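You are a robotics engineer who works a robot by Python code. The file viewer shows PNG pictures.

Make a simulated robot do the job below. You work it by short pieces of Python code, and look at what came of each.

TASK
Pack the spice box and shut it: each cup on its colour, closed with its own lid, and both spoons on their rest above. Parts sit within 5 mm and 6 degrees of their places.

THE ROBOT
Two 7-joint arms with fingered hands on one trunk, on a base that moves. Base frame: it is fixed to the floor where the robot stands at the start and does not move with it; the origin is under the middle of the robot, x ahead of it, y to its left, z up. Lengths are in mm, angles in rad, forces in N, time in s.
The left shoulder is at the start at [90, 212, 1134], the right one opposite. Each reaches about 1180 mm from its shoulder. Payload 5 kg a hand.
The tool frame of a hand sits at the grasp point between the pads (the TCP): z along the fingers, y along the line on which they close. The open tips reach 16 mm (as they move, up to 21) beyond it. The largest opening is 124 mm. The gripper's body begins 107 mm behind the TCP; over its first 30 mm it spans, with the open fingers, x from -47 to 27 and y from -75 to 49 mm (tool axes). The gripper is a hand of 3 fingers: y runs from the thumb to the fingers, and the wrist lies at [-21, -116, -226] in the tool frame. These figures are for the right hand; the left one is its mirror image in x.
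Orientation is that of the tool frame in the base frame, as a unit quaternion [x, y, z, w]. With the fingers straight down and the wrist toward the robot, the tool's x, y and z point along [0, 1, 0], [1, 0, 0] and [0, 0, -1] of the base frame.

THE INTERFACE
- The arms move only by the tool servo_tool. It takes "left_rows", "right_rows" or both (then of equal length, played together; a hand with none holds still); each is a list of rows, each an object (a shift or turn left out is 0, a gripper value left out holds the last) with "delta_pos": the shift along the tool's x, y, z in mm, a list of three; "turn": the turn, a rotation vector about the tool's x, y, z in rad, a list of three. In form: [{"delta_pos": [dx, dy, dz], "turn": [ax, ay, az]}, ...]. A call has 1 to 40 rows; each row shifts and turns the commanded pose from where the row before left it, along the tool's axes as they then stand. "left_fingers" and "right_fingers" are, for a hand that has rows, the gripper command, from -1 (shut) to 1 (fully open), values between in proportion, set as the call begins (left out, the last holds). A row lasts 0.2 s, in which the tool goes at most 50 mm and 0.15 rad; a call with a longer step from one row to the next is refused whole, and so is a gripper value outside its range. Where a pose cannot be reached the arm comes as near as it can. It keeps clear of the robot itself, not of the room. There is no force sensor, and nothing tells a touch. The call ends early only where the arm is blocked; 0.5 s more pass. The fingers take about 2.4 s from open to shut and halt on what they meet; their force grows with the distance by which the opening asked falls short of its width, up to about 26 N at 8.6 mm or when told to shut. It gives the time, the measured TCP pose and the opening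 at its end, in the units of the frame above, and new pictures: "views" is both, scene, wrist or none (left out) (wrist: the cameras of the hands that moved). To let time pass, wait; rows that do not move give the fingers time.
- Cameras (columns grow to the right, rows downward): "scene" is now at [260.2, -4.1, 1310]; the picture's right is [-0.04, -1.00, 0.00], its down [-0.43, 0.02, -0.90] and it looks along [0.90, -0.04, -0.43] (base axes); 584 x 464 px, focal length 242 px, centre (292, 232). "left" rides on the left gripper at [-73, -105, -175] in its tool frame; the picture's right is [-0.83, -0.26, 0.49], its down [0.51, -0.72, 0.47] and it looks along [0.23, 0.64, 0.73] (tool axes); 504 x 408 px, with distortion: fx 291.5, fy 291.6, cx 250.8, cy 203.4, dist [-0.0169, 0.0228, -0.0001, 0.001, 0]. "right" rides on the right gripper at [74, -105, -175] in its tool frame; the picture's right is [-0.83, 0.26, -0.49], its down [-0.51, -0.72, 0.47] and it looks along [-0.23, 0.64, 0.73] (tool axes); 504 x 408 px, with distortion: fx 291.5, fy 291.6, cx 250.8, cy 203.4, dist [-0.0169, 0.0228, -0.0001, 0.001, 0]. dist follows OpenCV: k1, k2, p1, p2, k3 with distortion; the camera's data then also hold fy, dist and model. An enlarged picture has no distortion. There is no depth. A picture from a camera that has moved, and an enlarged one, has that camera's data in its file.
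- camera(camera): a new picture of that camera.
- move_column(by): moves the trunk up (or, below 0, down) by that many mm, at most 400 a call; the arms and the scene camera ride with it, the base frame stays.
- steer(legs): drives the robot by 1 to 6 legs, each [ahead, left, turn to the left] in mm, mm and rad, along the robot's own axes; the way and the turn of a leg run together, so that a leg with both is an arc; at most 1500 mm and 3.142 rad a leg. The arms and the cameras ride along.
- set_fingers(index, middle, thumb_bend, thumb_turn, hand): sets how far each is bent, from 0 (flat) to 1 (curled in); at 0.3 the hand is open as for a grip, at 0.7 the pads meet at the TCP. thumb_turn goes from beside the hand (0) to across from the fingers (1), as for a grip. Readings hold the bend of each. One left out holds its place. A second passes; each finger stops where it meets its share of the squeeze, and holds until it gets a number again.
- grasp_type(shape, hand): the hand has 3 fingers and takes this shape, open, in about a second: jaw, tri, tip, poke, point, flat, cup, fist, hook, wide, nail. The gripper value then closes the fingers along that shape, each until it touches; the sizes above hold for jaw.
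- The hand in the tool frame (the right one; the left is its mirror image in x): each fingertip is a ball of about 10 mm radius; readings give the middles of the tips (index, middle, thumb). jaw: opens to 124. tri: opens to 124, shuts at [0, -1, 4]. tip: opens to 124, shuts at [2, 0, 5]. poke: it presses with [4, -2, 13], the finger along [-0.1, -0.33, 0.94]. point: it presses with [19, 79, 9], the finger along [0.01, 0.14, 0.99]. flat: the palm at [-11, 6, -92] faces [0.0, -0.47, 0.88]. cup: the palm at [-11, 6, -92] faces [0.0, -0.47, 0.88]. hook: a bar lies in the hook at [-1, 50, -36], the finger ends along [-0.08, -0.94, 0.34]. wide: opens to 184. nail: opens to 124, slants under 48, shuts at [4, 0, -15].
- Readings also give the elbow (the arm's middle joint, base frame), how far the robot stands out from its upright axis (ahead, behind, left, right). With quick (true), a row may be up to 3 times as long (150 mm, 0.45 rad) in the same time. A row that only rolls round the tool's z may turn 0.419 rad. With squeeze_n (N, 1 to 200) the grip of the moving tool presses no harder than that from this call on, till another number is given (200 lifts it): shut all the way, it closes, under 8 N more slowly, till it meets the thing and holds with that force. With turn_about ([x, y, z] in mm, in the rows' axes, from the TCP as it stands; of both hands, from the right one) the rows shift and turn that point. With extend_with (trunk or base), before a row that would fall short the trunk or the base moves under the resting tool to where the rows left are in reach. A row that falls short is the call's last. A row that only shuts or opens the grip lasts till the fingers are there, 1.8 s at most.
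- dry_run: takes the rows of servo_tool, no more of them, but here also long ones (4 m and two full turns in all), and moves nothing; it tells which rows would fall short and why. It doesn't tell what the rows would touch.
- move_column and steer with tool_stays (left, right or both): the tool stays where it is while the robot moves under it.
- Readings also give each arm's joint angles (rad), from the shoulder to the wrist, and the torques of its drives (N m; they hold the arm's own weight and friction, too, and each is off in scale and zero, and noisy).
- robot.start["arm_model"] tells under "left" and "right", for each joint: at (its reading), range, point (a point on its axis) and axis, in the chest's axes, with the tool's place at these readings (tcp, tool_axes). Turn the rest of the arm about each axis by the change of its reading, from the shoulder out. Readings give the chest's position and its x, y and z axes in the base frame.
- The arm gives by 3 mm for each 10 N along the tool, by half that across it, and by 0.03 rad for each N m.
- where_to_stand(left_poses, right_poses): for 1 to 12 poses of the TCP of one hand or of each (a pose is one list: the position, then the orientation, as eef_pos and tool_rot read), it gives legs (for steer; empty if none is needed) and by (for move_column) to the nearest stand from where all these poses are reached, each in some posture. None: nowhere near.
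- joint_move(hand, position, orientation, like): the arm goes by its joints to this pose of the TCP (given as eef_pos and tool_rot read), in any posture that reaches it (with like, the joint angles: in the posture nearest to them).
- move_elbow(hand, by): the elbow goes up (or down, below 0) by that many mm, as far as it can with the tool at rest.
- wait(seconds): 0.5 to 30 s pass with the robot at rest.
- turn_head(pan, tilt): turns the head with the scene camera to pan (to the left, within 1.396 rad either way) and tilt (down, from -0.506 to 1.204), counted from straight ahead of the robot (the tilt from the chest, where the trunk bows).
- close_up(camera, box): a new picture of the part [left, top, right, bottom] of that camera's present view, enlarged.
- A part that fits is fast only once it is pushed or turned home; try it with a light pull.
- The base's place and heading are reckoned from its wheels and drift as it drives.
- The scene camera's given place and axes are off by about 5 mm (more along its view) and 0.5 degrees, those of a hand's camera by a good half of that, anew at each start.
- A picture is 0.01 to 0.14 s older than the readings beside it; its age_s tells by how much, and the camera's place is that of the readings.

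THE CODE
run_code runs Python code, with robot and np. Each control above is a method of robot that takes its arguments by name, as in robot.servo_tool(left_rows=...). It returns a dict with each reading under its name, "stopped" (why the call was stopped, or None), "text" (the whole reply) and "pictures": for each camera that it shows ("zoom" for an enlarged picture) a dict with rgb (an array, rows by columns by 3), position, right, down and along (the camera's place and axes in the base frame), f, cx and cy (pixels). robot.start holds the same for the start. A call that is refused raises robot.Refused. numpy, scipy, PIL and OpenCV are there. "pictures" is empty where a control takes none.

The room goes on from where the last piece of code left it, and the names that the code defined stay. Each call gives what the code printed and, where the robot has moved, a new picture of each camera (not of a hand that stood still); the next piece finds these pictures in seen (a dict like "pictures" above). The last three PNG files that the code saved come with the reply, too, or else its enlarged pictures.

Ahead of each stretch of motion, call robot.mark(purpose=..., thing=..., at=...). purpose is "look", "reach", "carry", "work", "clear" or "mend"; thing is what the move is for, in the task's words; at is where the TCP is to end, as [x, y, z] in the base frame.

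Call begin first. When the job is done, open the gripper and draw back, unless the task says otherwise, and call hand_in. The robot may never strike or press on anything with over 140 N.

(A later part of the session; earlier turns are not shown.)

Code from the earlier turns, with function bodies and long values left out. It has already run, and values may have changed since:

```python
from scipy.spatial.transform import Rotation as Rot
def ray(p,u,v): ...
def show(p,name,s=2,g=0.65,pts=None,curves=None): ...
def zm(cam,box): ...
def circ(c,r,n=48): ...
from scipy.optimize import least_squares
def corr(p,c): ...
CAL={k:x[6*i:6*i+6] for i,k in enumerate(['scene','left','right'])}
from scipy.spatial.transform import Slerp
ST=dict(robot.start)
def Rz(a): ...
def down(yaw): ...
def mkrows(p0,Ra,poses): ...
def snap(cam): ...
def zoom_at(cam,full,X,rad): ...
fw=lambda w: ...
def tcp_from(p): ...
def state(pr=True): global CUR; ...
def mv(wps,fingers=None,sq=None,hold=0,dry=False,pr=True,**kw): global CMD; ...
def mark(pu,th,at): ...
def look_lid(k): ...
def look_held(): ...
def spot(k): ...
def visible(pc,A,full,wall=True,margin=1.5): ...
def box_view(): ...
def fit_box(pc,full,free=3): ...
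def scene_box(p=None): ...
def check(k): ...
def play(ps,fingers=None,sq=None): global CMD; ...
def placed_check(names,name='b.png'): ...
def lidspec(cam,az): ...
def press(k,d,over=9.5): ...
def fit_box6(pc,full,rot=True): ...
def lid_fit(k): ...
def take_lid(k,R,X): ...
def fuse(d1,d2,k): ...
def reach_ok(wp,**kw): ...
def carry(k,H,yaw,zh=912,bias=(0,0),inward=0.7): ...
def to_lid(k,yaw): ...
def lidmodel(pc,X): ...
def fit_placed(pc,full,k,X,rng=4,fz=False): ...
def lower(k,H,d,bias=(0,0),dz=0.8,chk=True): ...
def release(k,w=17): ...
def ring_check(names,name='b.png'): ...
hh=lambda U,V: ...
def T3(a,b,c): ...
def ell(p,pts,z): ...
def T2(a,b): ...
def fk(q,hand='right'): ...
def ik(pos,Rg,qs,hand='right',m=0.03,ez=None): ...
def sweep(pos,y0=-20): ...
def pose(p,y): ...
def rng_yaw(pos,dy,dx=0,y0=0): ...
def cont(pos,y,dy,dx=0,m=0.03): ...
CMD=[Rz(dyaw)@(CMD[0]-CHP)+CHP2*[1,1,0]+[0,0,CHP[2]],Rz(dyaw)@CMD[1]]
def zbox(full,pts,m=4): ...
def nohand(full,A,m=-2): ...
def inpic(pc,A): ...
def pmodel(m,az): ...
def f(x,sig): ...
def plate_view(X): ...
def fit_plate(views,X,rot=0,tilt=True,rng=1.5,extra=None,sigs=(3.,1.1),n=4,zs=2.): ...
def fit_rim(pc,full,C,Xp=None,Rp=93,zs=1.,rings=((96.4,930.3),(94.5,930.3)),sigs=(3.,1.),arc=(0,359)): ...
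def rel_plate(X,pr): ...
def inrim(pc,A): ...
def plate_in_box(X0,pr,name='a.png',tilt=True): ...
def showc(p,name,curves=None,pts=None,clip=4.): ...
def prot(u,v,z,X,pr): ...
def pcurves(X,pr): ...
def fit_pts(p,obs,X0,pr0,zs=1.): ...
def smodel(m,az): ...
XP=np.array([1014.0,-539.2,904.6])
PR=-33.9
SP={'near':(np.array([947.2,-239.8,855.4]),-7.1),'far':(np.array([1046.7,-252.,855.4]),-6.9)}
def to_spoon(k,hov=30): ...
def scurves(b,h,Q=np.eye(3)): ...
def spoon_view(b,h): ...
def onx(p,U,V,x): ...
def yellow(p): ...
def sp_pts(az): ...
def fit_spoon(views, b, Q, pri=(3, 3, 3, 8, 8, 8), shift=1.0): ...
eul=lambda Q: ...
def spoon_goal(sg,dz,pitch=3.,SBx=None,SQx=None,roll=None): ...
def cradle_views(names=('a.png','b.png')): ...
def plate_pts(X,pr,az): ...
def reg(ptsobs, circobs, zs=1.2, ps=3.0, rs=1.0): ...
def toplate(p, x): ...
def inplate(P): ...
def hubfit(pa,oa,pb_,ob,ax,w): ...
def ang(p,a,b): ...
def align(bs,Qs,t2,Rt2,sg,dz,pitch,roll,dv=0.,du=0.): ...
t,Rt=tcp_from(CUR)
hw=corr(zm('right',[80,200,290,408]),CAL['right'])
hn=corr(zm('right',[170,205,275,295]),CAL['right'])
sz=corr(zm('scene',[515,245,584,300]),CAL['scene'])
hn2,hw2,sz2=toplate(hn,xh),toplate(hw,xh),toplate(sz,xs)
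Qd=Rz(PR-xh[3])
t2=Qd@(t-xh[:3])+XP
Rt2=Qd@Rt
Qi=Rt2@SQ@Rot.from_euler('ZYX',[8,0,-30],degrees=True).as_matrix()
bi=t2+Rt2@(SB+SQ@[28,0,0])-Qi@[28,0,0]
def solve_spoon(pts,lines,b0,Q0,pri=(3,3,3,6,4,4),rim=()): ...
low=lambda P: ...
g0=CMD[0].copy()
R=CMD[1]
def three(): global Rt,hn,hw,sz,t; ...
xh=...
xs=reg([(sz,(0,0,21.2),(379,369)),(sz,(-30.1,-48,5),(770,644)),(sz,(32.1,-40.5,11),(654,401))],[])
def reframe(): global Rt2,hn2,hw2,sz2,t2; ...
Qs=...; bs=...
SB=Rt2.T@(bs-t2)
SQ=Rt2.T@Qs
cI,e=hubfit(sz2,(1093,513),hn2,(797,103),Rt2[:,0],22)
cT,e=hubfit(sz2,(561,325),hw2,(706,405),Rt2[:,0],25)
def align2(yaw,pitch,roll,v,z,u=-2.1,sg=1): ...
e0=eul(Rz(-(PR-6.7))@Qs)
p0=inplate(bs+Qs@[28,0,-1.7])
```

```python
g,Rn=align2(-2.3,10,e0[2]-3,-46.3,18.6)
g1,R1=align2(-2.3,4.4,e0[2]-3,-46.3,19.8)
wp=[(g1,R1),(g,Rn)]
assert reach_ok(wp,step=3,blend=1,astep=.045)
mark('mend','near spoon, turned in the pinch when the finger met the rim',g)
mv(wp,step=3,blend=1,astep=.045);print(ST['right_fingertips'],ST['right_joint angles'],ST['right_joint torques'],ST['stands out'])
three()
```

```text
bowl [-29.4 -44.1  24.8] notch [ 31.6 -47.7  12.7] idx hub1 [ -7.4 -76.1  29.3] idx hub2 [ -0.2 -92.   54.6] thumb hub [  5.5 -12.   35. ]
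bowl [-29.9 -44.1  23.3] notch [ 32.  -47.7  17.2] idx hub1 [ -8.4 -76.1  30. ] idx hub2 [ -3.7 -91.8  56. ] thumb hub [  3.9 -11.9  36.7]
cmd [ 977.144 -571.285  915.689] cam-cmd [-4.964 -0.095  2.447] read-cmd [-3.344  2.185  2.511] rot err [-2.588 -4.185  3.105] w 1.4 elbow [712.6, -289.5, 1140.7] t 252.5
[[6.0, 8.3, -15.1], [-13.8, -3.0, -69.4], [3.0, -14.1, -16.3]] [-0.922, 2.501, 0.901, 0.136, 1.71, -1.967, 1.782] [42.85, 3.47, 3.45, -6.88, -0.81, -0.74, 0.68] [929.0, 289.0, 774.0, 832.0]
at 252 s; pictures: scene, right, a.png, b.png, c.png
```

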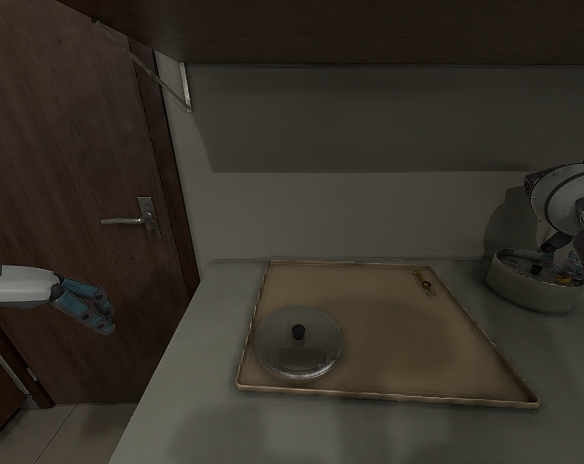

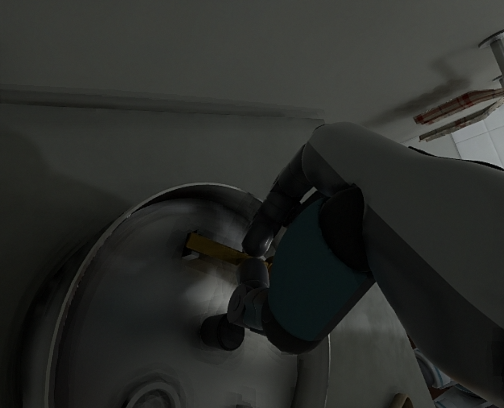

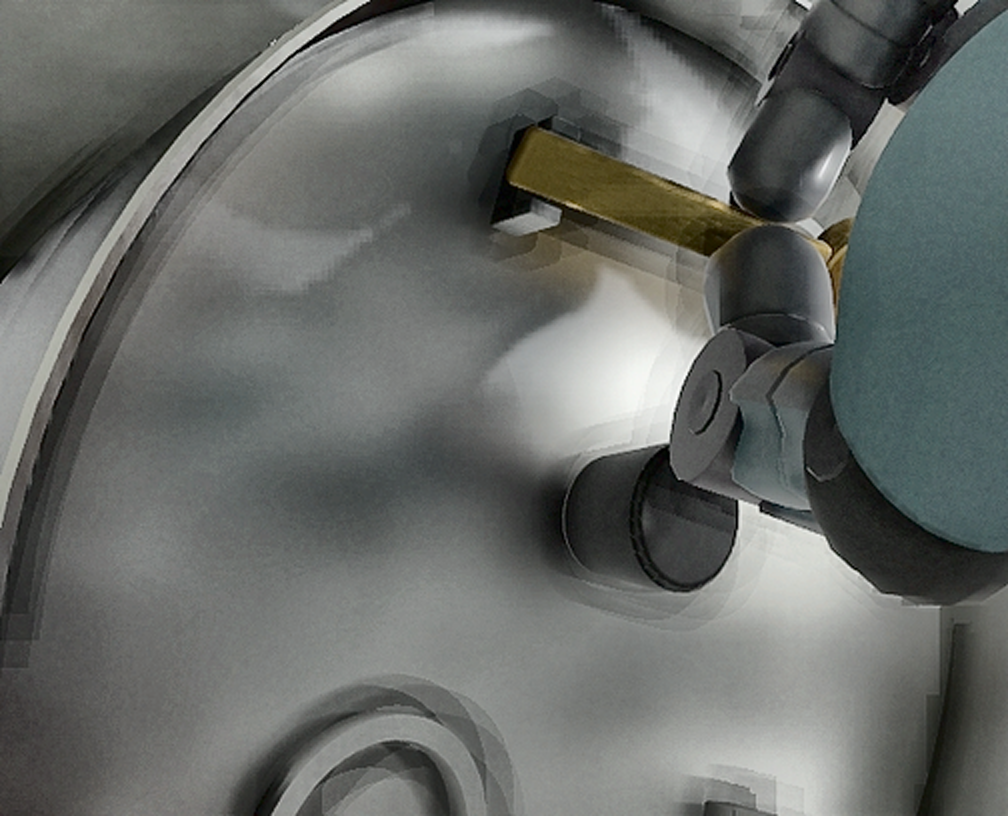

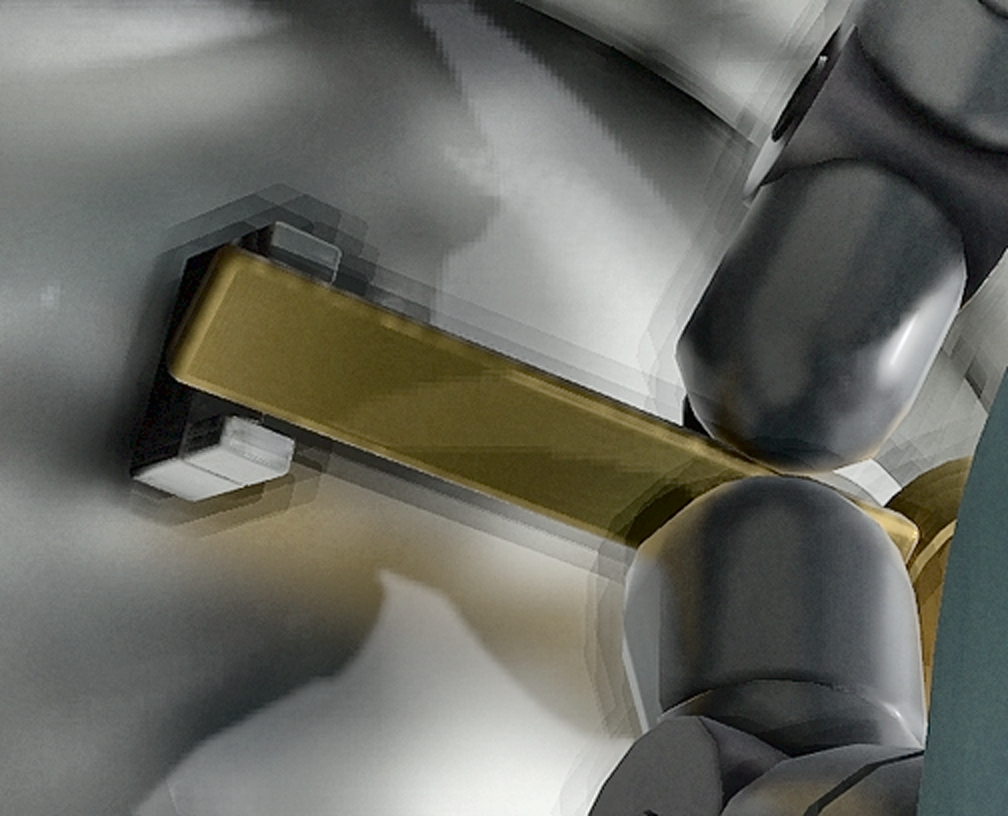

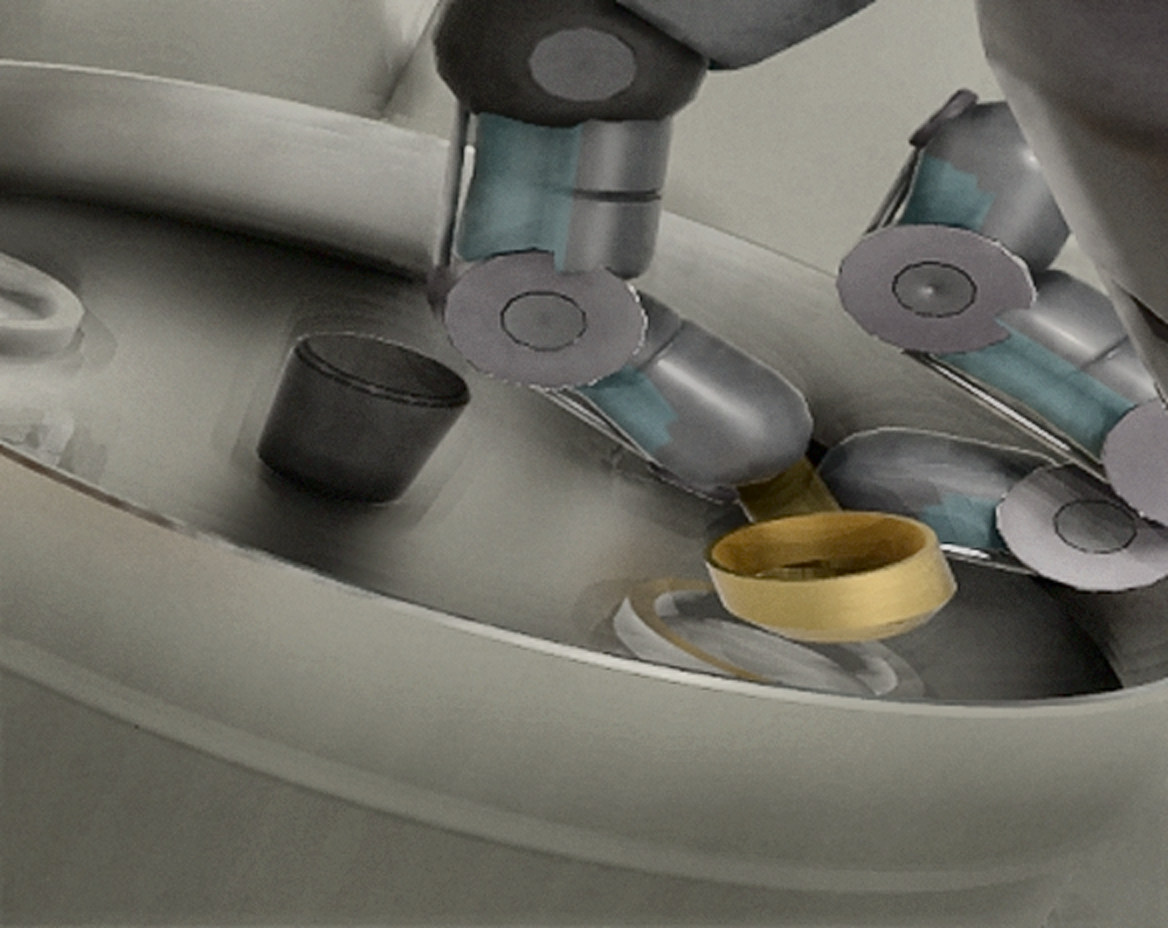

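```python
print({k:v for k,v in ST.items() if 'reach' in k})
CMD=[(np.array(ST['right_eef_pos'])+t)/2+[1.5,0,-1.3],Rt.copy()]
xh=reg([(hn,(32.1,-40.5,11),(259,440)),(hn,(35.,-56.7,10.8),(277,222)),(hn,(29.2,-56.7,10.8),(339,252)),(hn,(35.1,-39.2,0),(132,472)),(hn,(29.1,-39.2,0),(193,502))],
  [(hw,(0,0,21.),10.6,[(631,515),(646,570),(685,591),(723,568),(738,522),(645,463)]),(hw,(30.1,48,5),16.5,[(395,712),(450,735),(482,800),(305,760)]),(hw,(30.1,48,5),13.4,[(395,741),(442,763),(463,808),(318,780)])])
xs=reg([(sz,(0,0,21.2),(381,370)),(sz,(-30.1,-48,5),(772,645)),(sz,(32.1,-40.5,11),(656,402))],[])
reframe()
bs,Qs=solve_spoon([(sz2,(0,0,0),(821,547)),(hn2,(75.3,-4.7,-1.7),(228,246)),(hn2,(75.3,4.7,-1.7),(168,372)),(hn2,(12.8,-4.7,-1.5),(915,522))],
  [(hn2,(-5.1,-1.7),(680,427)),(hn2,(5.1,-1.7),(632,549)),(sz2,(-5.1,-1.7),(815,470)),(sz2,(5.1,-1.7),(743,503))],t2+Rt2@SB,Rt2@SQ,pri=(3,3,3,8,6,6),
  rim=[(sz2,q) for q in((707,556),(935,537),(828,511),(815,582),(755,519),(895,514),(748,579),(888,570))])
SB=Rt2.T@(bs-t2);SQ=Rt2.T@Qs;print(SB,eul(np.diag([1,-1,-1])@SQ))
print('tips',[inplate(t2+Rt2@np.array(v)) for v in ST['right_fingertips']])
cI,e=hubfit(sz2,(1095,527),hn2,(800,98),Rt2[:,0],22);print('index hub',inplate(cI),Rt2.T@(cI-t2),e)
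cT,e=hubfit(sz2,(543,321),hw2,(705,402),Rt2[:,0],25);print('thumb hub',inplate(cT),Rt2.T@(cT-t2),e)
print('bowl low',low(circ([0,0,-10],8.5)@Qs.T+bs),'handle corners',[np.round(inplate(bs+Qs@[62.2,y,z]),1) for y in(5,-5) for z in(-.3,-3.3)])
showc(sz2,'a.png',pcurves(XP,PR)+[sp_pts(170)[0]@Qs.T+bs],clip=2.);showc(hn2,'b.png',pcurves(XP,PR)+[sp_pts(50)[0]@Qs.T+bs],clip=2.)
```

```text
{'right hand out of reach, approached as far as the arm can': 'row 8 (row 8: joint 2, 6 at its end (1 is at the shoulder); short by 8.0 mm and 0.0 rad)'}
plate [1014.202 -543.371  905.909  -33.817] [-0.3  0.2 -0.3  0.1 -0.2  0.1  0.1 -0.1  0.7 -0.2  0.2  0.1  0.1  0.2  0.1  0.4  0.2 -0.1  0.  -0.1 -0.  -0.   0.2 -0.2]
plate [1013.168 -536.388  904.592  -32.869] [ 0.  -0.6  0.4 -0.8 -0.4  1.3]
res [-0.  -0.2  0.2  0.2  0.1 -0.1 -0.3  0.1 -0.2 -0.  -0.1  0.4  0.1  0.3  0.1  0.1  0.4  0.1  0.1  0.1]
bowl [-33.344 -45.812  24.125] pinch [ -5.627 -46.829  19.597] notch [ 28.431 -46.462  16.509] eul [  0.617   5.181 -33.241]
[-22.168   1.093  -6.371] [ 13.386  -8.98  -39.47 ]
tips [array([ -6.242, -59.473,  24.804]), array([ -9.077, -50.119,  82.878]), array([ -3.77 , -37.182,  27.837])]
index hub [-10.432 -77.019  29.645] [  4.349  26.081 -20.573] [ 0.1 -0.  -0.   0. ]
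thumb hub [ -1.311 -12.116  37.72 ] [ -2.372 -39.532 -23.808] [-1.3 -0.1  0.4 -0.9]
bowl low [-33.429 -44.246  11.094] handle corners [array([ 28.3, -41.1,  15.5]), array([ 28.1, -42.8,  13. ]), array([ 28.9, -49.5,  21. ]), array([ 28.7, -51.1,  18.5])]
at 252 s; pictures: a.png, b.png
```

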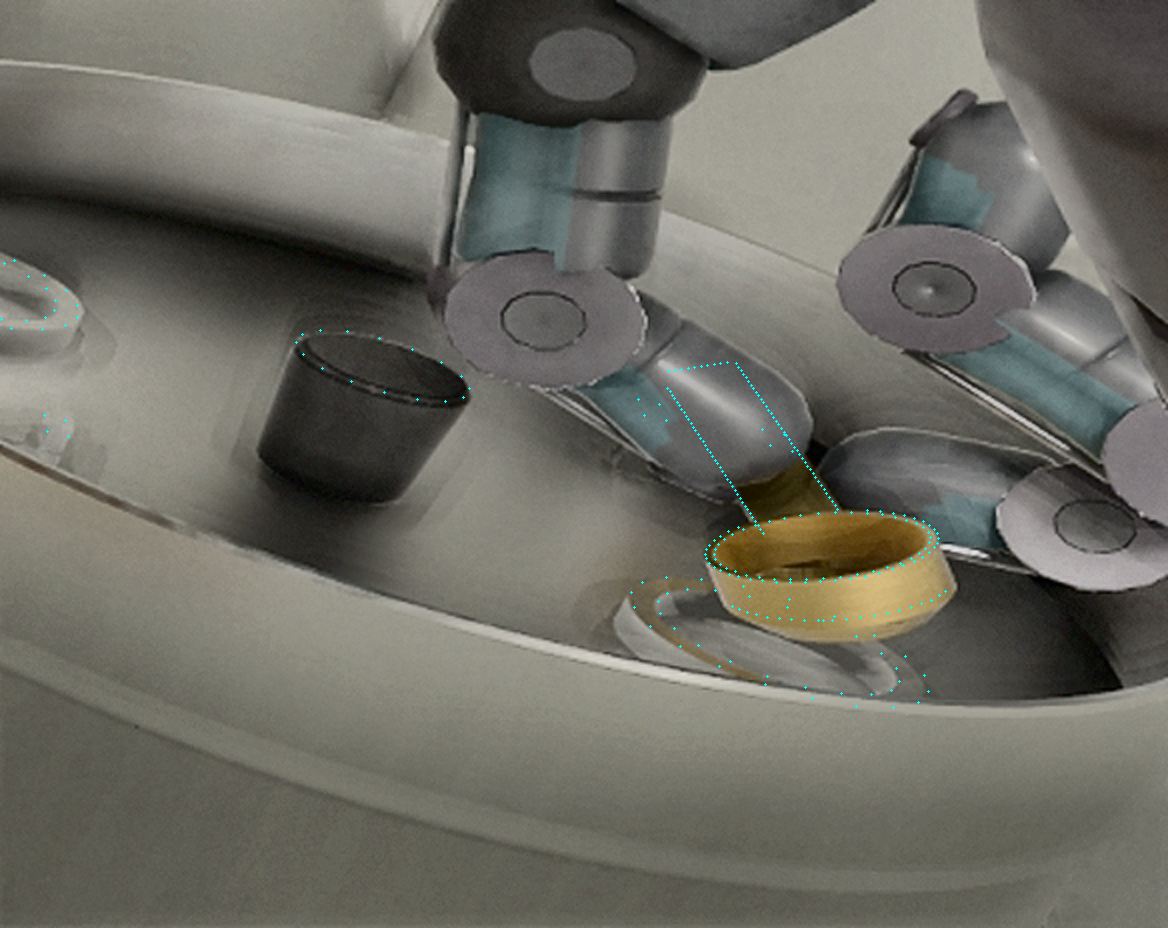

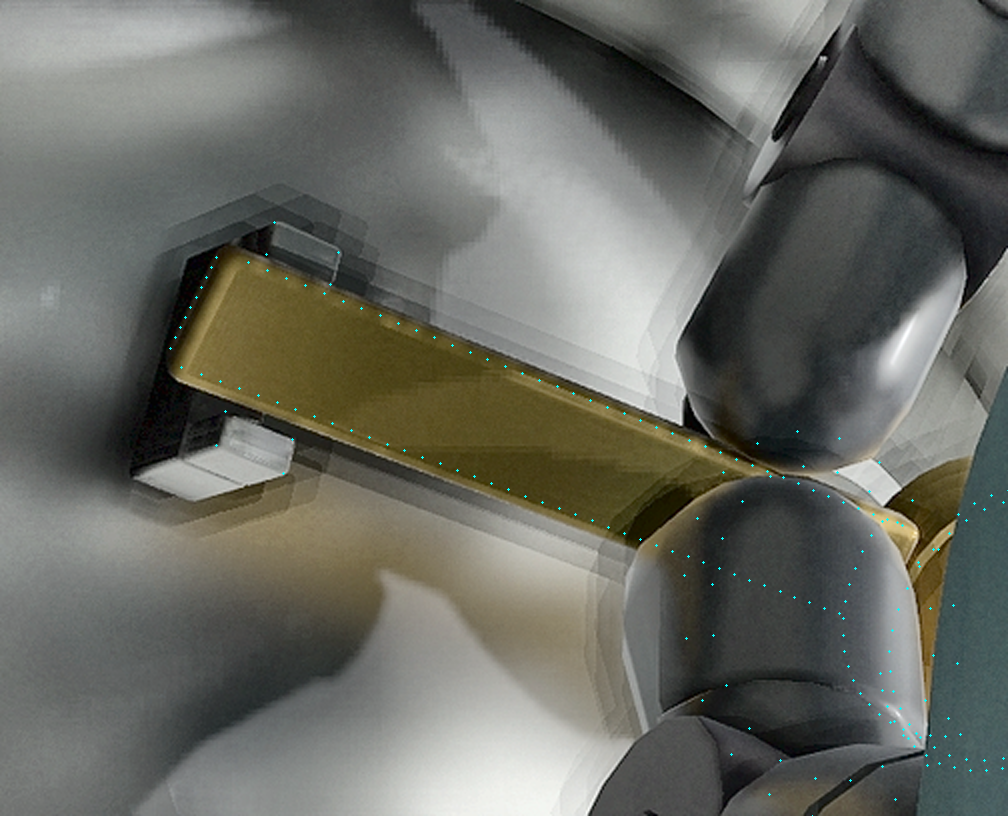

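```python
e0=eul(Rz(-(PR-6.7))@Qs)
g,Rn=align2(0.2,3.2,e0[2],-46.5,19.2,u=-2.2)
CHP=np.array(ST['chest position']);CHR=np.array(ST['chest axes']).T
qn=np.array(ST['right_joint angles']);p_,R_,_,_=fk(qn)
q_,e_=ik(p_+(g-CMD[0]),Rn@CMD[1].T@R_,qn,m=.01);print(q_,e_)
ps=[(CMD[0]+(g-CMD[0])*f,Slerp([0,1],Rot.from_matrix([CMD[1],Rn]))(a).as_matrix()) for f,a in((.3,.6),(.7,1),(1,1))]
print(robot.dry_run(right_rows=mkrows(CMD[0],CMD[1],ps))['text'])
r=play(ps);print([k for k in r if 'reach' in k],ST['right_fingertips'],ST['right_joint angles'],ST['right_joint torques'])
three()
```

```text
bowl [-30.1 -45.7  22.2] notch [ 31.9 -46.4  17.3] idx hub1 [ -7.6 -77.   28.5] idx hub2 [ -1.8 -92.2  54.8] thumb hub [  1.7 -12.2  36.9]
[-0.954  2.536  0.906  0.045  1.709 -1.951  1.755] 1.7507039468235681
every row is in reach
right fingertips at the last pose, as now bent (base frame): [[974.0, -584.0, 929.0], [977.0, -574.0, 987.0], [990.0, -569.0, 932.0]]
cmd [ 977.259 -572.607  915.609] cam-cmd [-1.326 -0.162  0.675] read-cmd [-1.959  0.607  0.891] rot err [ 0.098  0.121 -0.186] w 1.4 elbow [696.6, -310.5, 1159.5] t 253.5
[] [[5.7, 8.9, -14.8], [-13.8, -3.0, -69.4], [3.0, -14.1, -16.3]] [-0.878, 2.433, 0.958, 0.298, 1.662, -1.943, 1.899] [43.23, 3.92, 5.51, -6.24, -0.83, -0.69, 0.59]
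at 253 s; pictures: scene, a.png, b.png, c.png
```

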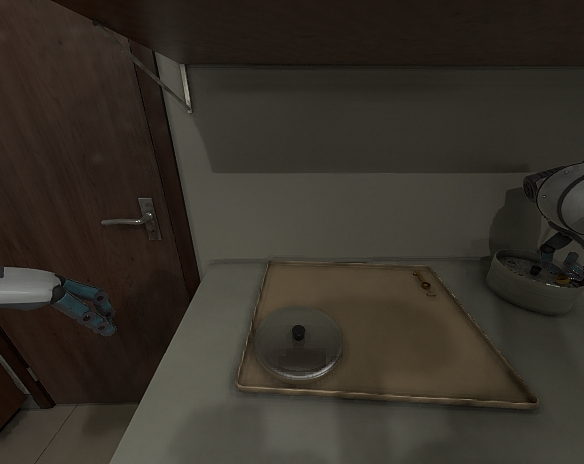

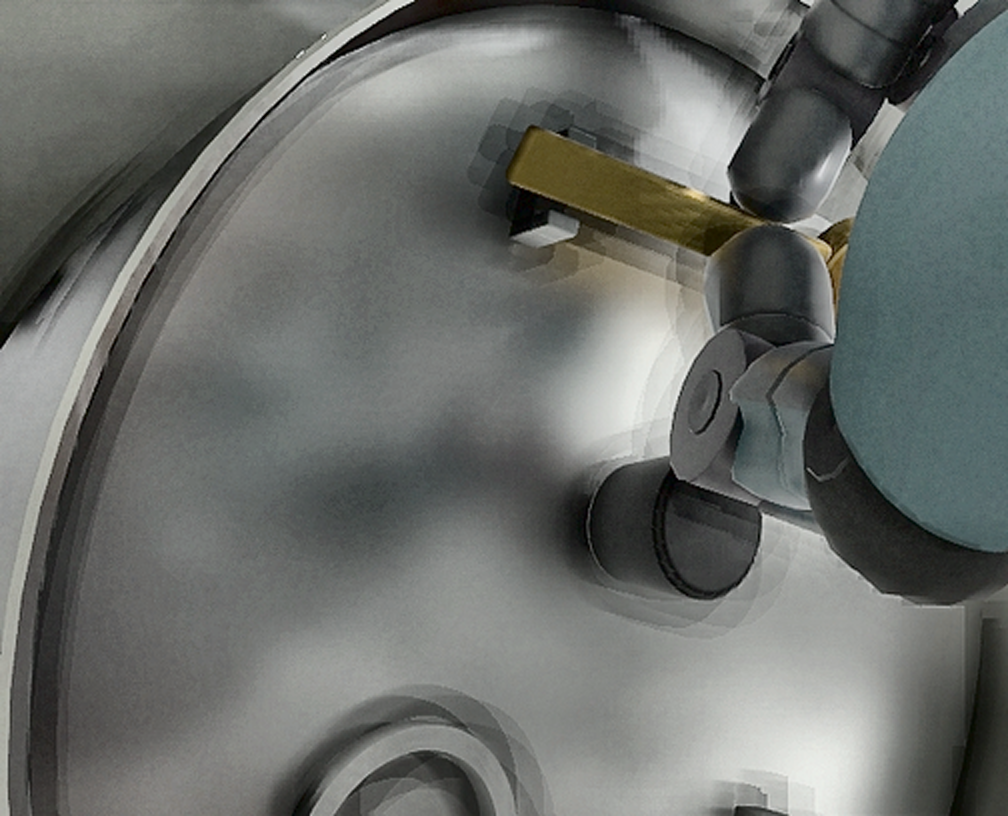

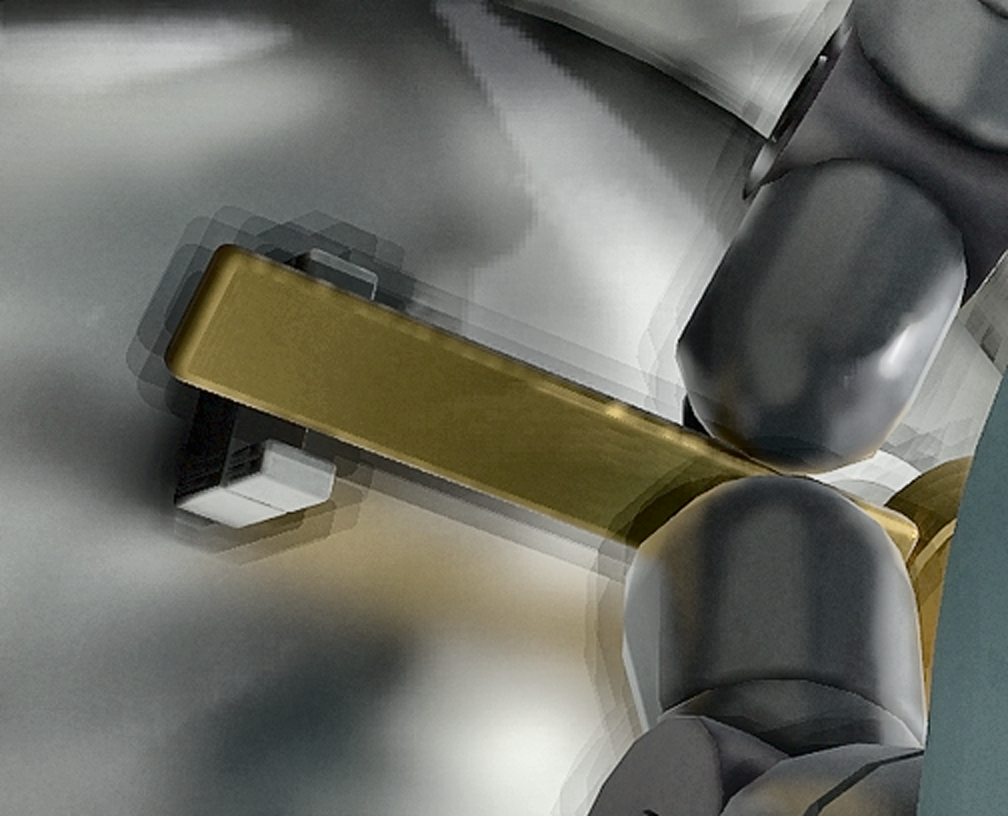

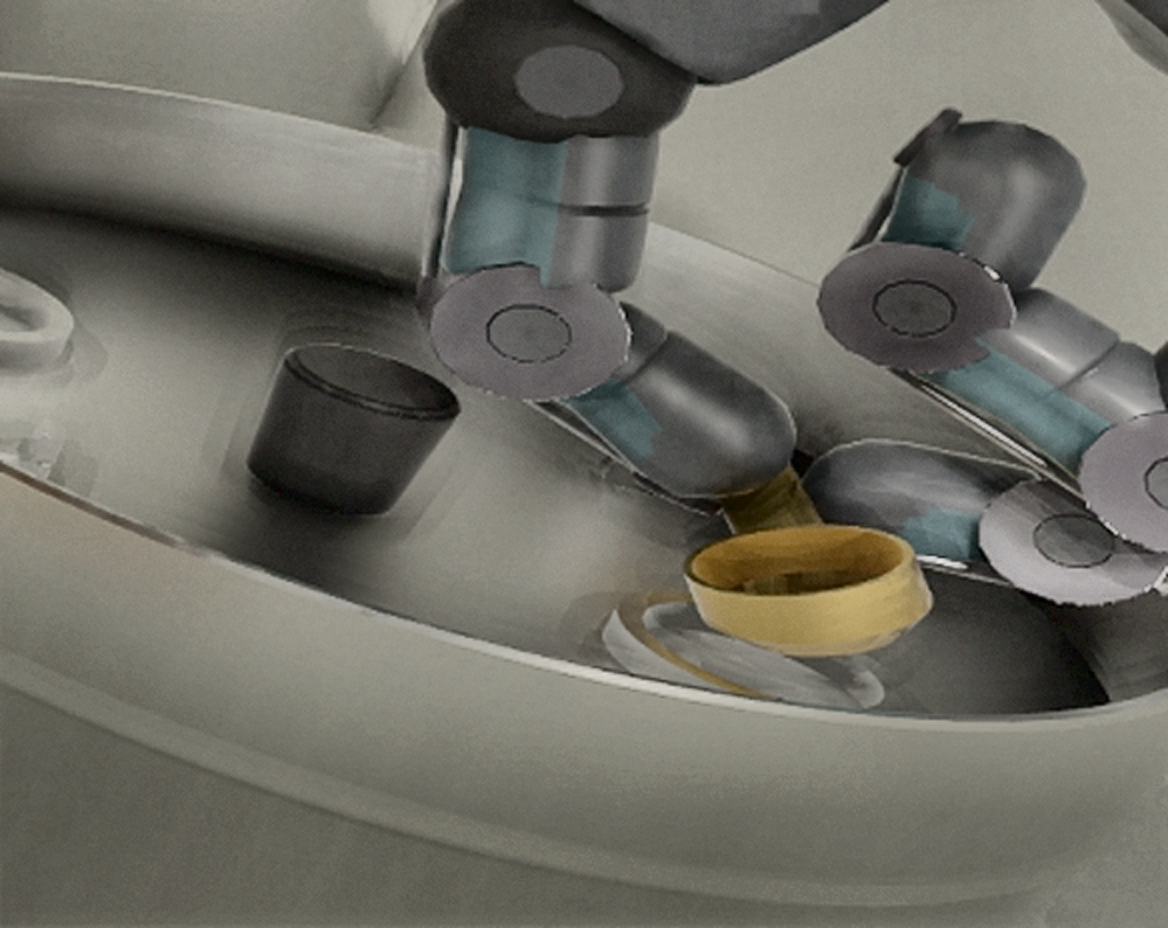

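```python
xh=reg([(hn,(32.1,-40.5,11),(299,463)),(hn,(35.,-56.7,10.8),(315,248)),(hn,(29.2,-56.7,10.8),(378,277)),(hn,(35.1,-39.2,0),(174,500)),(hn,(29.1,-39.2,0),(236,529))],
  [(hw,(0,0,21.),10.6,[(653,523),(668,578),(707,599),(746,576),(761,530),(667,472)]),(hw,(30.1,48,5),16.5,[(430,722),(485,745),(515,808),(340,770)]),(hw,(30.1,48,5),13.4,[(430,750),(476,772),(495,812),(353,790)])])
xs=reg([(sz,(0,0,21.2),(371,381)),(sz,(-30.1,-48,5),(761,656)),(sz,(32.1,-40.5,11),(646,413))],[])
reframe()
bs,Qs=solve_spoon([(sz2,(0,0,0),(799,561)),(hn2,(75.3,-4.7,-1.7),(225,245)),(hn2,(75.3,4.7,-1.7),(167,371)),(hn2,(12.8,-4.7,-1.5),(915,522))],
  [(hn2,(-5.1,-1.7),(680,427)),(hn2,(5.1,-1.7),(632,549)),(sz2,(-5.1,-1.7),(800,482)),(sz2,(5.1,-1.7),(726,516))],t2+Rt2@SB,Rt2@SQ,pri=(3,3,3,8,6,6),
  rim=[(sz2,q) for q in((685,571),(913,550),(806,525),(793,598),(733,534),(873,527),(726,595),(866,584))])
print(Rt2.T@(bs-t2),'handle corners',[np.round(inplate(bs+Qs@[62.2,y,z]),1) for y in(5,-5) for z in(-.3,-3.3)])
cI,e=hubfit(sz2,(1072,540),hn2,(800,98),Rt2[:,0],22);print('index hub',inplate(cI))
```

```text
plate [1015.219 -542.256  905.576  -33.583] [-0.3  0.4 -0.5  0.2 -0.4  0.1  0.3 -0.1  0.8 -0.3  0.3  0.4  0.2  0.2  0.   0.4  0.1  0.1  0.2 -0.1  0.   0.1  0.2 -0.3]
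plate [1013.494 -536.614  904.764  -32.874] [ 0.1 -0.6  0.4 -0.7 -0.4  1.3]
res [-0.1 -0.1  0.2  0.3  0.  -0.1 -0.3  0.  -0.2 -0.1 -0.   0.3  0.1  0.   0.2  0.1  0.3  0.   0.1  0.1]
bowl [-30.385 -45.834  21.763] pinch [ -2.594 -47.341  17.871] notch [ 31.525 -47.522  15.527] eul [ -0.304   3.929 -34.501]
[-22.282   1.376  -6.14 ] handle corners [array([ 31.5, -42.2,  14.4]), array([ 31.3, -43.9,  12. ]), array([ 31.8, -50.5,  20.1]), array([ 31.6, -52.2,  17.6])]
index hub [ -7.861 -77.131  28.253]
at 253 s; pictures: none, as the robot has not moved
```

```python
vin=Rz(PR-6.7)@np.array([0,1.,0]);uax=Rz(PR-6.7)@np.array([1.,0,0])
g0=CMD[0].copy();R=CMD[1]
mark('clear','near spoon',g0+[0,0,30])
ps=[(g0+[0,0,z]+vin*v+uax*u,R) for z,v,u in((0,0,0),(2.5,1.5,-.5),(8,3,-2),(17,3,-5),(28,3,-9))]
print(robot.dry_run(right_rows=mkrows(CMD[0],CMD[1],ps))['text'])
r=play(ps,fingers=fw(8));print([k for k in r if 'reach' in k],ST['right_fingertips'])
three()
```

```text
every row is in reach
right fingertips at the last pose, as now bent (base frame): [[969.0, -576.0, 957.0], [972.0, -566.0, 1015.0], [985.0, -561.0, 960.0]]
cmd [ 972.378 -564.472  943.609] cam-cmd [-2.05   1.319  0.239] read-cmd [-2.978  1.172  0.391] rot err [-0.129 -0.08  -0.087] w 8.3 elbow [671.8, -338.3, 1202.5] t 255.6
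[] [[6.2, 14.1, -14.7], [-12.9, -5.0, -56.5], [3.3, -14.8, -16.4]]
at 256 s; pictures: scene, right, a.png, b.png, c.png
```

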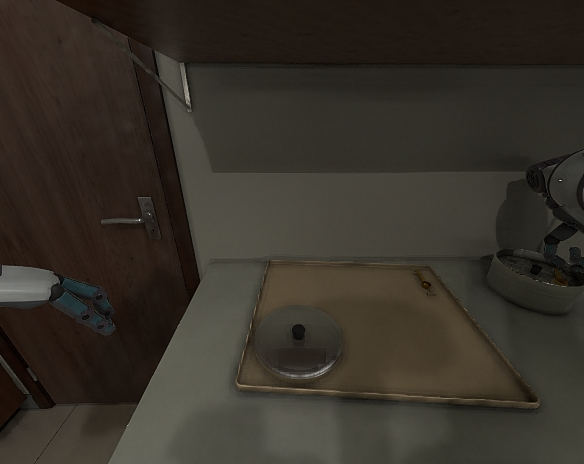

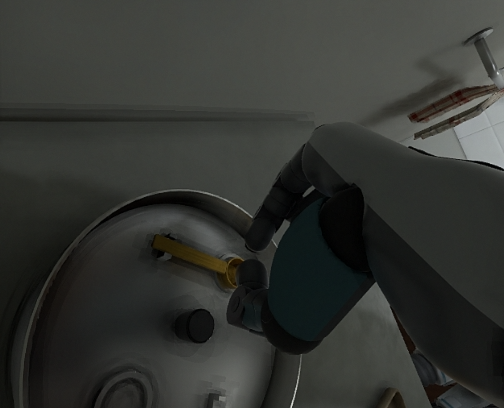

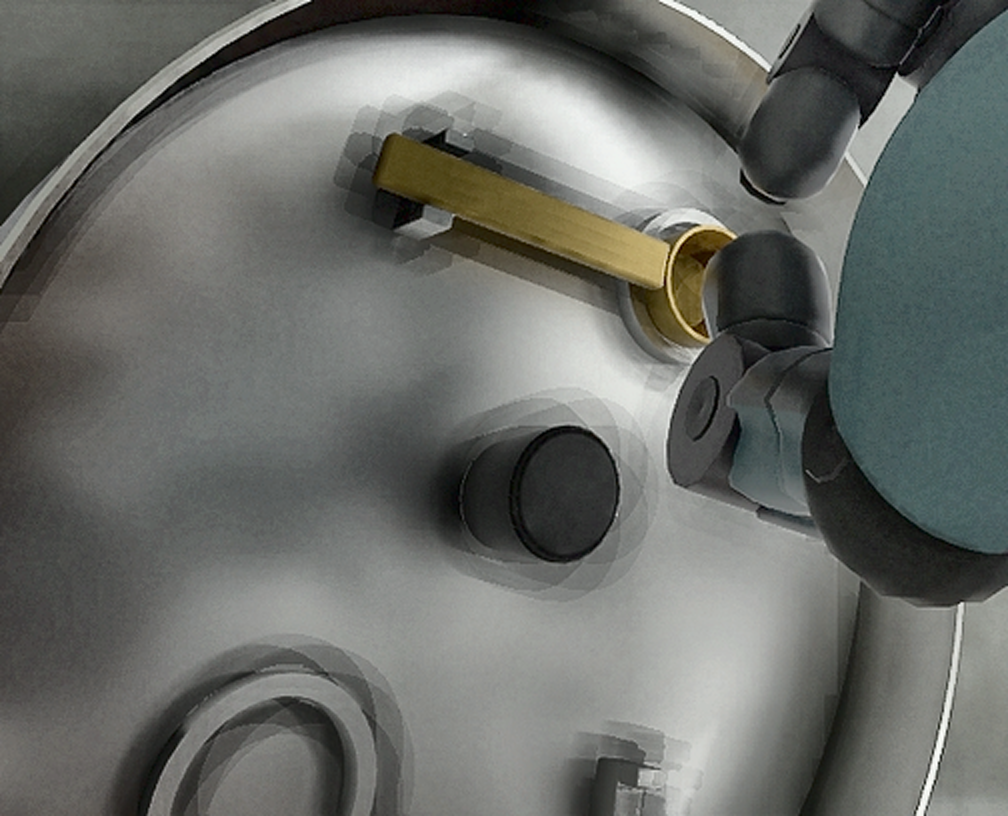

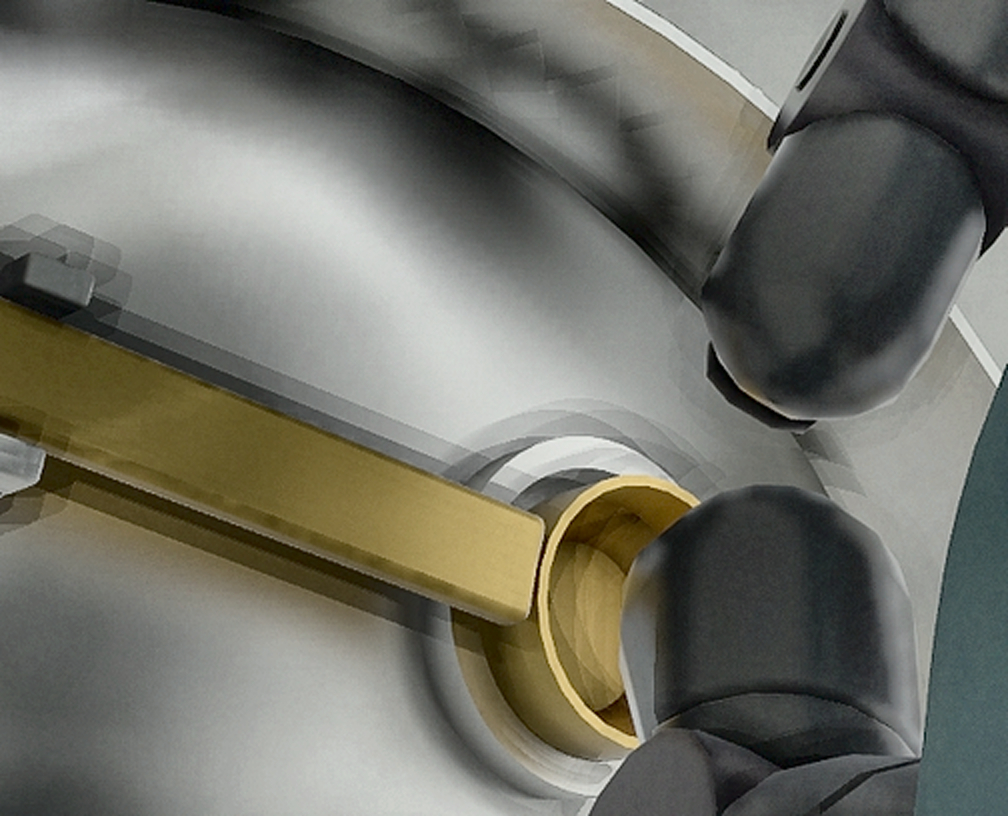

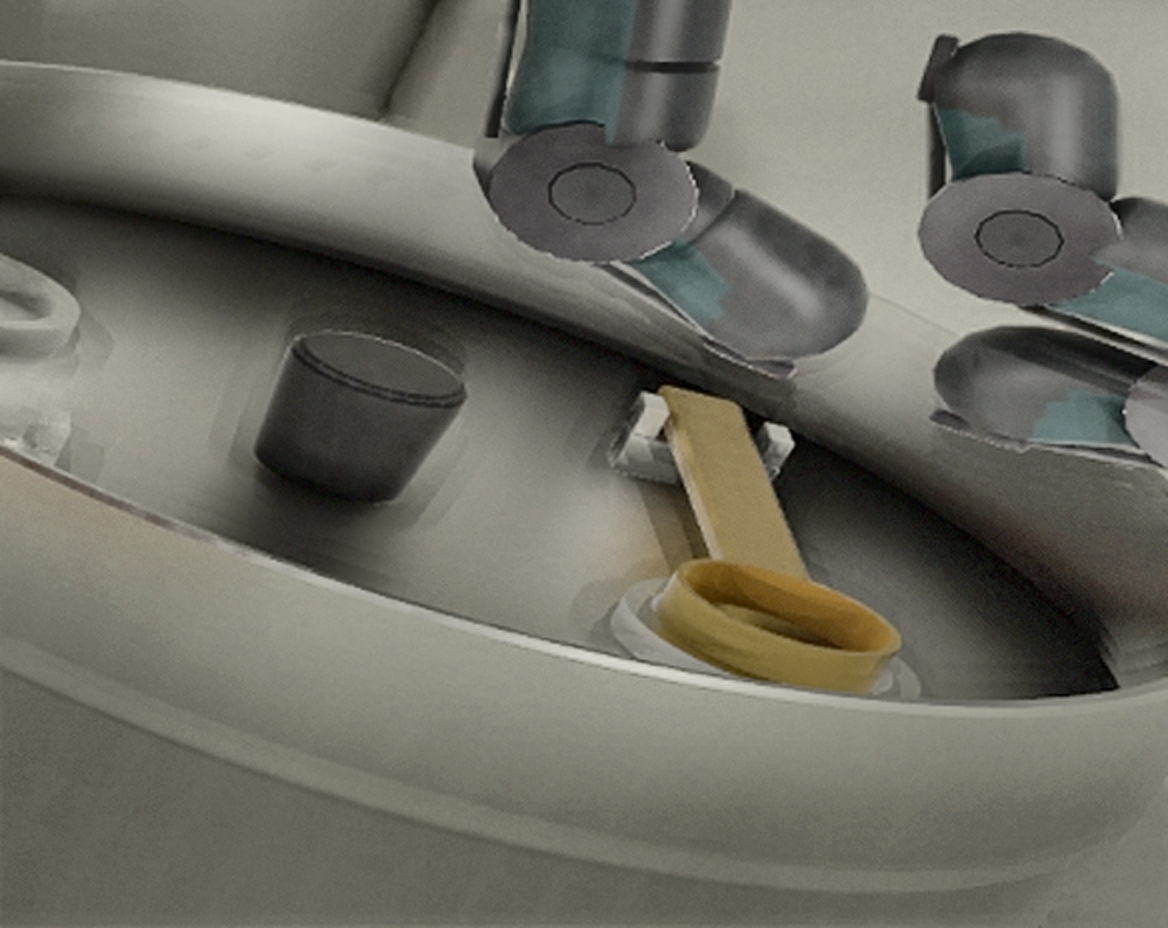

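```python
xs=reg([(sz,(0,0,21.2),(379,367)),(sz,(-30.1,-48,5),(770,642)),(sz,(32.1,-40.5,11),(654,399)),(sz,(32.1,-55.5,11),(775,430))],[])
xh=reg([(hn,(32.1,-55.5,11),(60,278)),(hw,(32.1,-40.5,11),(438,216)),(hw,(35.1,-39.2,0),(391,229)),(hw,(0,0,21.2),(565,494))],
  [(hn,(-30.1,-48,5),16.5,[(590,435),(520,457),(452,620),(480,720),(560,785),(660,465)]),(hw,(30.1,48,5),16.5,[(285,671),(345,692),(378,765),(195,722),(145,805)]),(hw,(30.1,48,5),13.4,[(288,698),(338,727),(360,790),(205,746),(166,812)])])
reframe()
b_=prot(-30.1,-48,10,XP,PR)
bs,Qs=solve_spoon([(sz2,(0,0,0),(788,607)),(sz2,(75.3,0,-.8),(702,393)),(hw2,(75.3,-4.7,-1.),(394,134)),(hw2,(75.3,4.7,-3),(374,181)),(hn2,(12.8,-4.7,-1.),(541,519))],
  [(hn2,(-5,-1),(200,378)),(hn2,(5,-3),(250,527))],b_,Rz(PR-6.7),pri=(4,4,4,8,6,6),
  rim=[(sz2,q) for q in((676,574),(901,641),(720,561),(830,585),(760,630),(850,654))]+[(hn2,q) for q in((625,476),(560,510),(538,590),(560,690),(630,748),(695,500))])
showc(sz2,'a.png',pcurves(XP,PR)+[sp_pts(170)[0]@Rz(PR-6.7).T+b_],clip=2.);showc(hw2,'b.png',pcurves(XP,PR)+[sp_pts(50)[0]@Rz(PR-6.7).T+b_],clip=2.)
```

```text
plate [1013.412 -536.448  905.118  -32.461] [ 0.1 -0.7  0.6 -1.  -0.5  1.  -0.2  0.8]
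plate [1015.479 -541.129  905.57   -33.524] [-0.2  0.3 -0.2  0.3  0.4  0.2  0.4 -0.2 -0.1 -0.3 -0.   0.3 -0.  -0.1  0.3  0.1  0.4 -0.1  0.1 -0.1 -0.3  0.6 -0.4  0.2]
res [ 0.1 -0.1 -0.4 -0.   0.  -0.4 -0.1  0.1 -0.2  0.  -0.2  0.1  0.3  0.4  0.3  0.2  0.2  0.1  0.1  0.4  0.2  0.1  0.1  0.1]
bowl [-31.217 -47.236  10.99 ] pinch [ -3.226 -47.707   8.534] notch [ 30.969 -48.261   8.466] eul [-0.927  0.115 -0.43 ]
at 256 s; pictures: a.png, b.png
```

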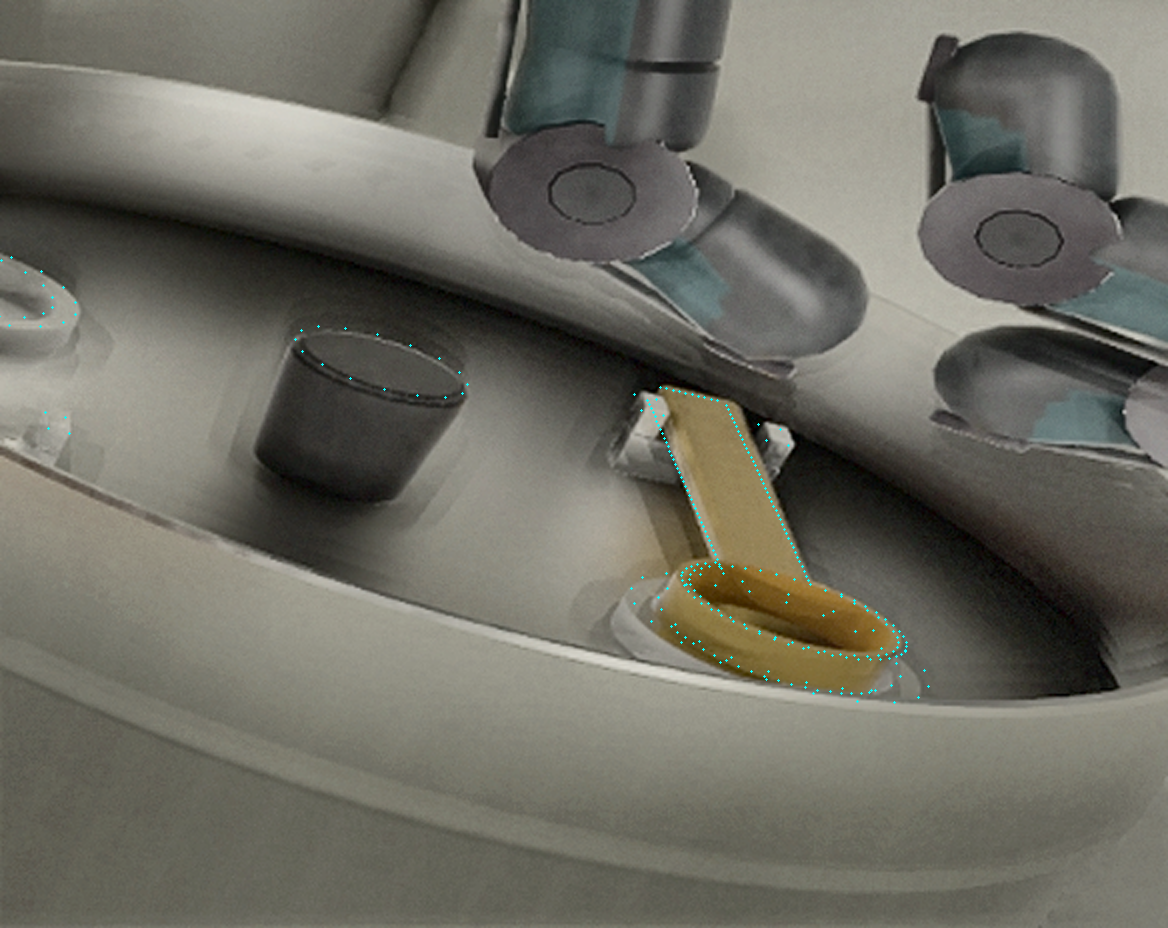

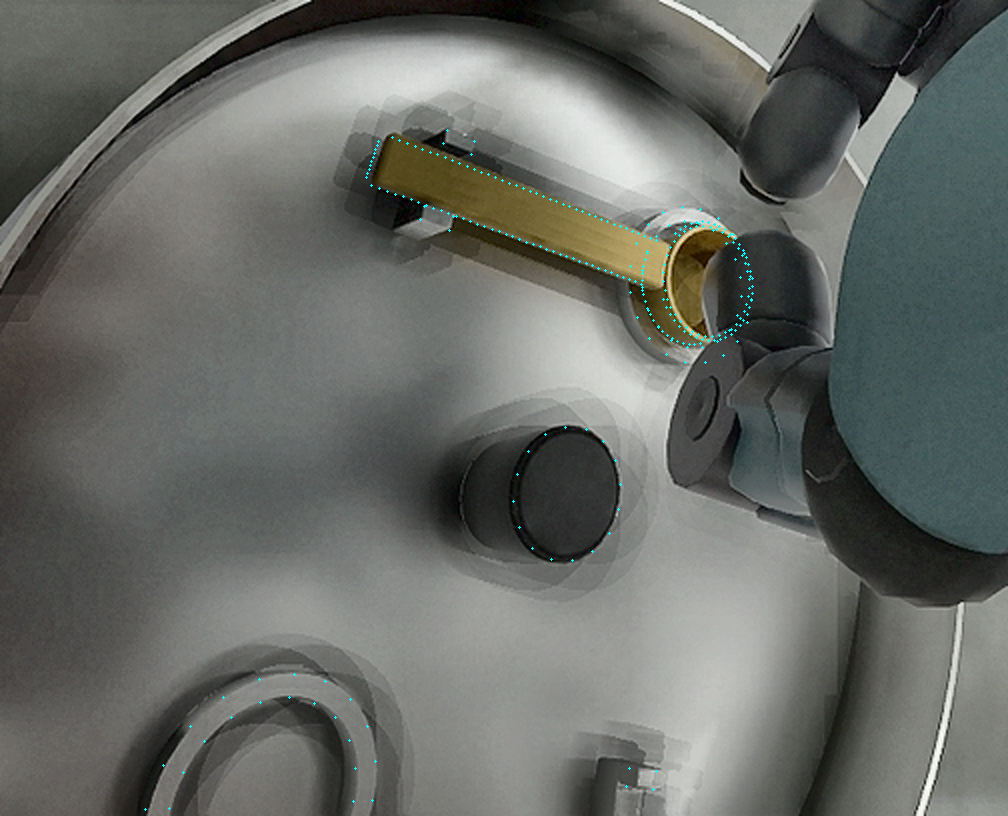

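```python
SM=np.array([12.4,75.3,10.,-.8])
b,h=SP['far']
Rr=lambda a:Rot.from_rotvec([np.radians(a),0,0]).as_matrix()
R=down(h-90)@Rr(-3.5);print('tool y z-comp',R[2,1])
if R[2,1]<0: R=down(h-90)@Rr(3.5)
PIN=np.array([4.2,-.4,-15.])
pinw=b+Rz(h)@[25,0,0];pinw[2]=845.4+10.7
g=pinw-R@PIN-[0,0,1.];print(g)
sl=Slerp([0,1],Rot.from_matrix([CMD[1],R]))
wp=[(CMD[0]+[10,45,12],sl(.25).as_matrix()),(np.array([1052,-310,940.]),sl(.95).as_matrix()),(g+[0,0,50],R),(g+[0,0,24],R)]
assert reach_ok(wp+[(g,R)],step=36,blend=25)
mark('reach','far spoon',g)
r=mv(wp,fingers=fw(20),step=36,blend=25);print(ST['right_joint angles'],ST['stands out'],ST['right_fingertips'])
t,Rt=tcp_from(CUR)
s=snap('scene');hs=corr(zoom_at('scene',s,t+[0,0,5],45),CAL['scene']);show(hs,'a.png',g=.5,curves=scurves(b,h))
hr=corr(zm('right',[170,200,290,340]),CAL['right']);show(hr,'b.png',g=.5,curves=scurves(b,h))
GF=g
```

```text
tool y z-comp 0.061048539534856866
[1067.191 -255.804  840.152]
cmd [1067.191 -255.804  864.152] cam-cmd [-0.823  0.315  0.192] read-cmd [-1.091  1.904  0.248] rot err [-0.153  0.015 -0.031] w 17.6 elbow [692.2, -298.6, 1255.9] t 258.6
[-0.618, 2.48, 0.824, 1.382, 1.433, -1.609, 2.323] [949.0, 289.0, 774.0, 581.0] [[4.5, 20.4, -14.1], [-12.9, -5.0, -56.5], [1.8, -21.1, -16.7]]
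at 259 s; pictures: scene, right, a.png, b.png
```

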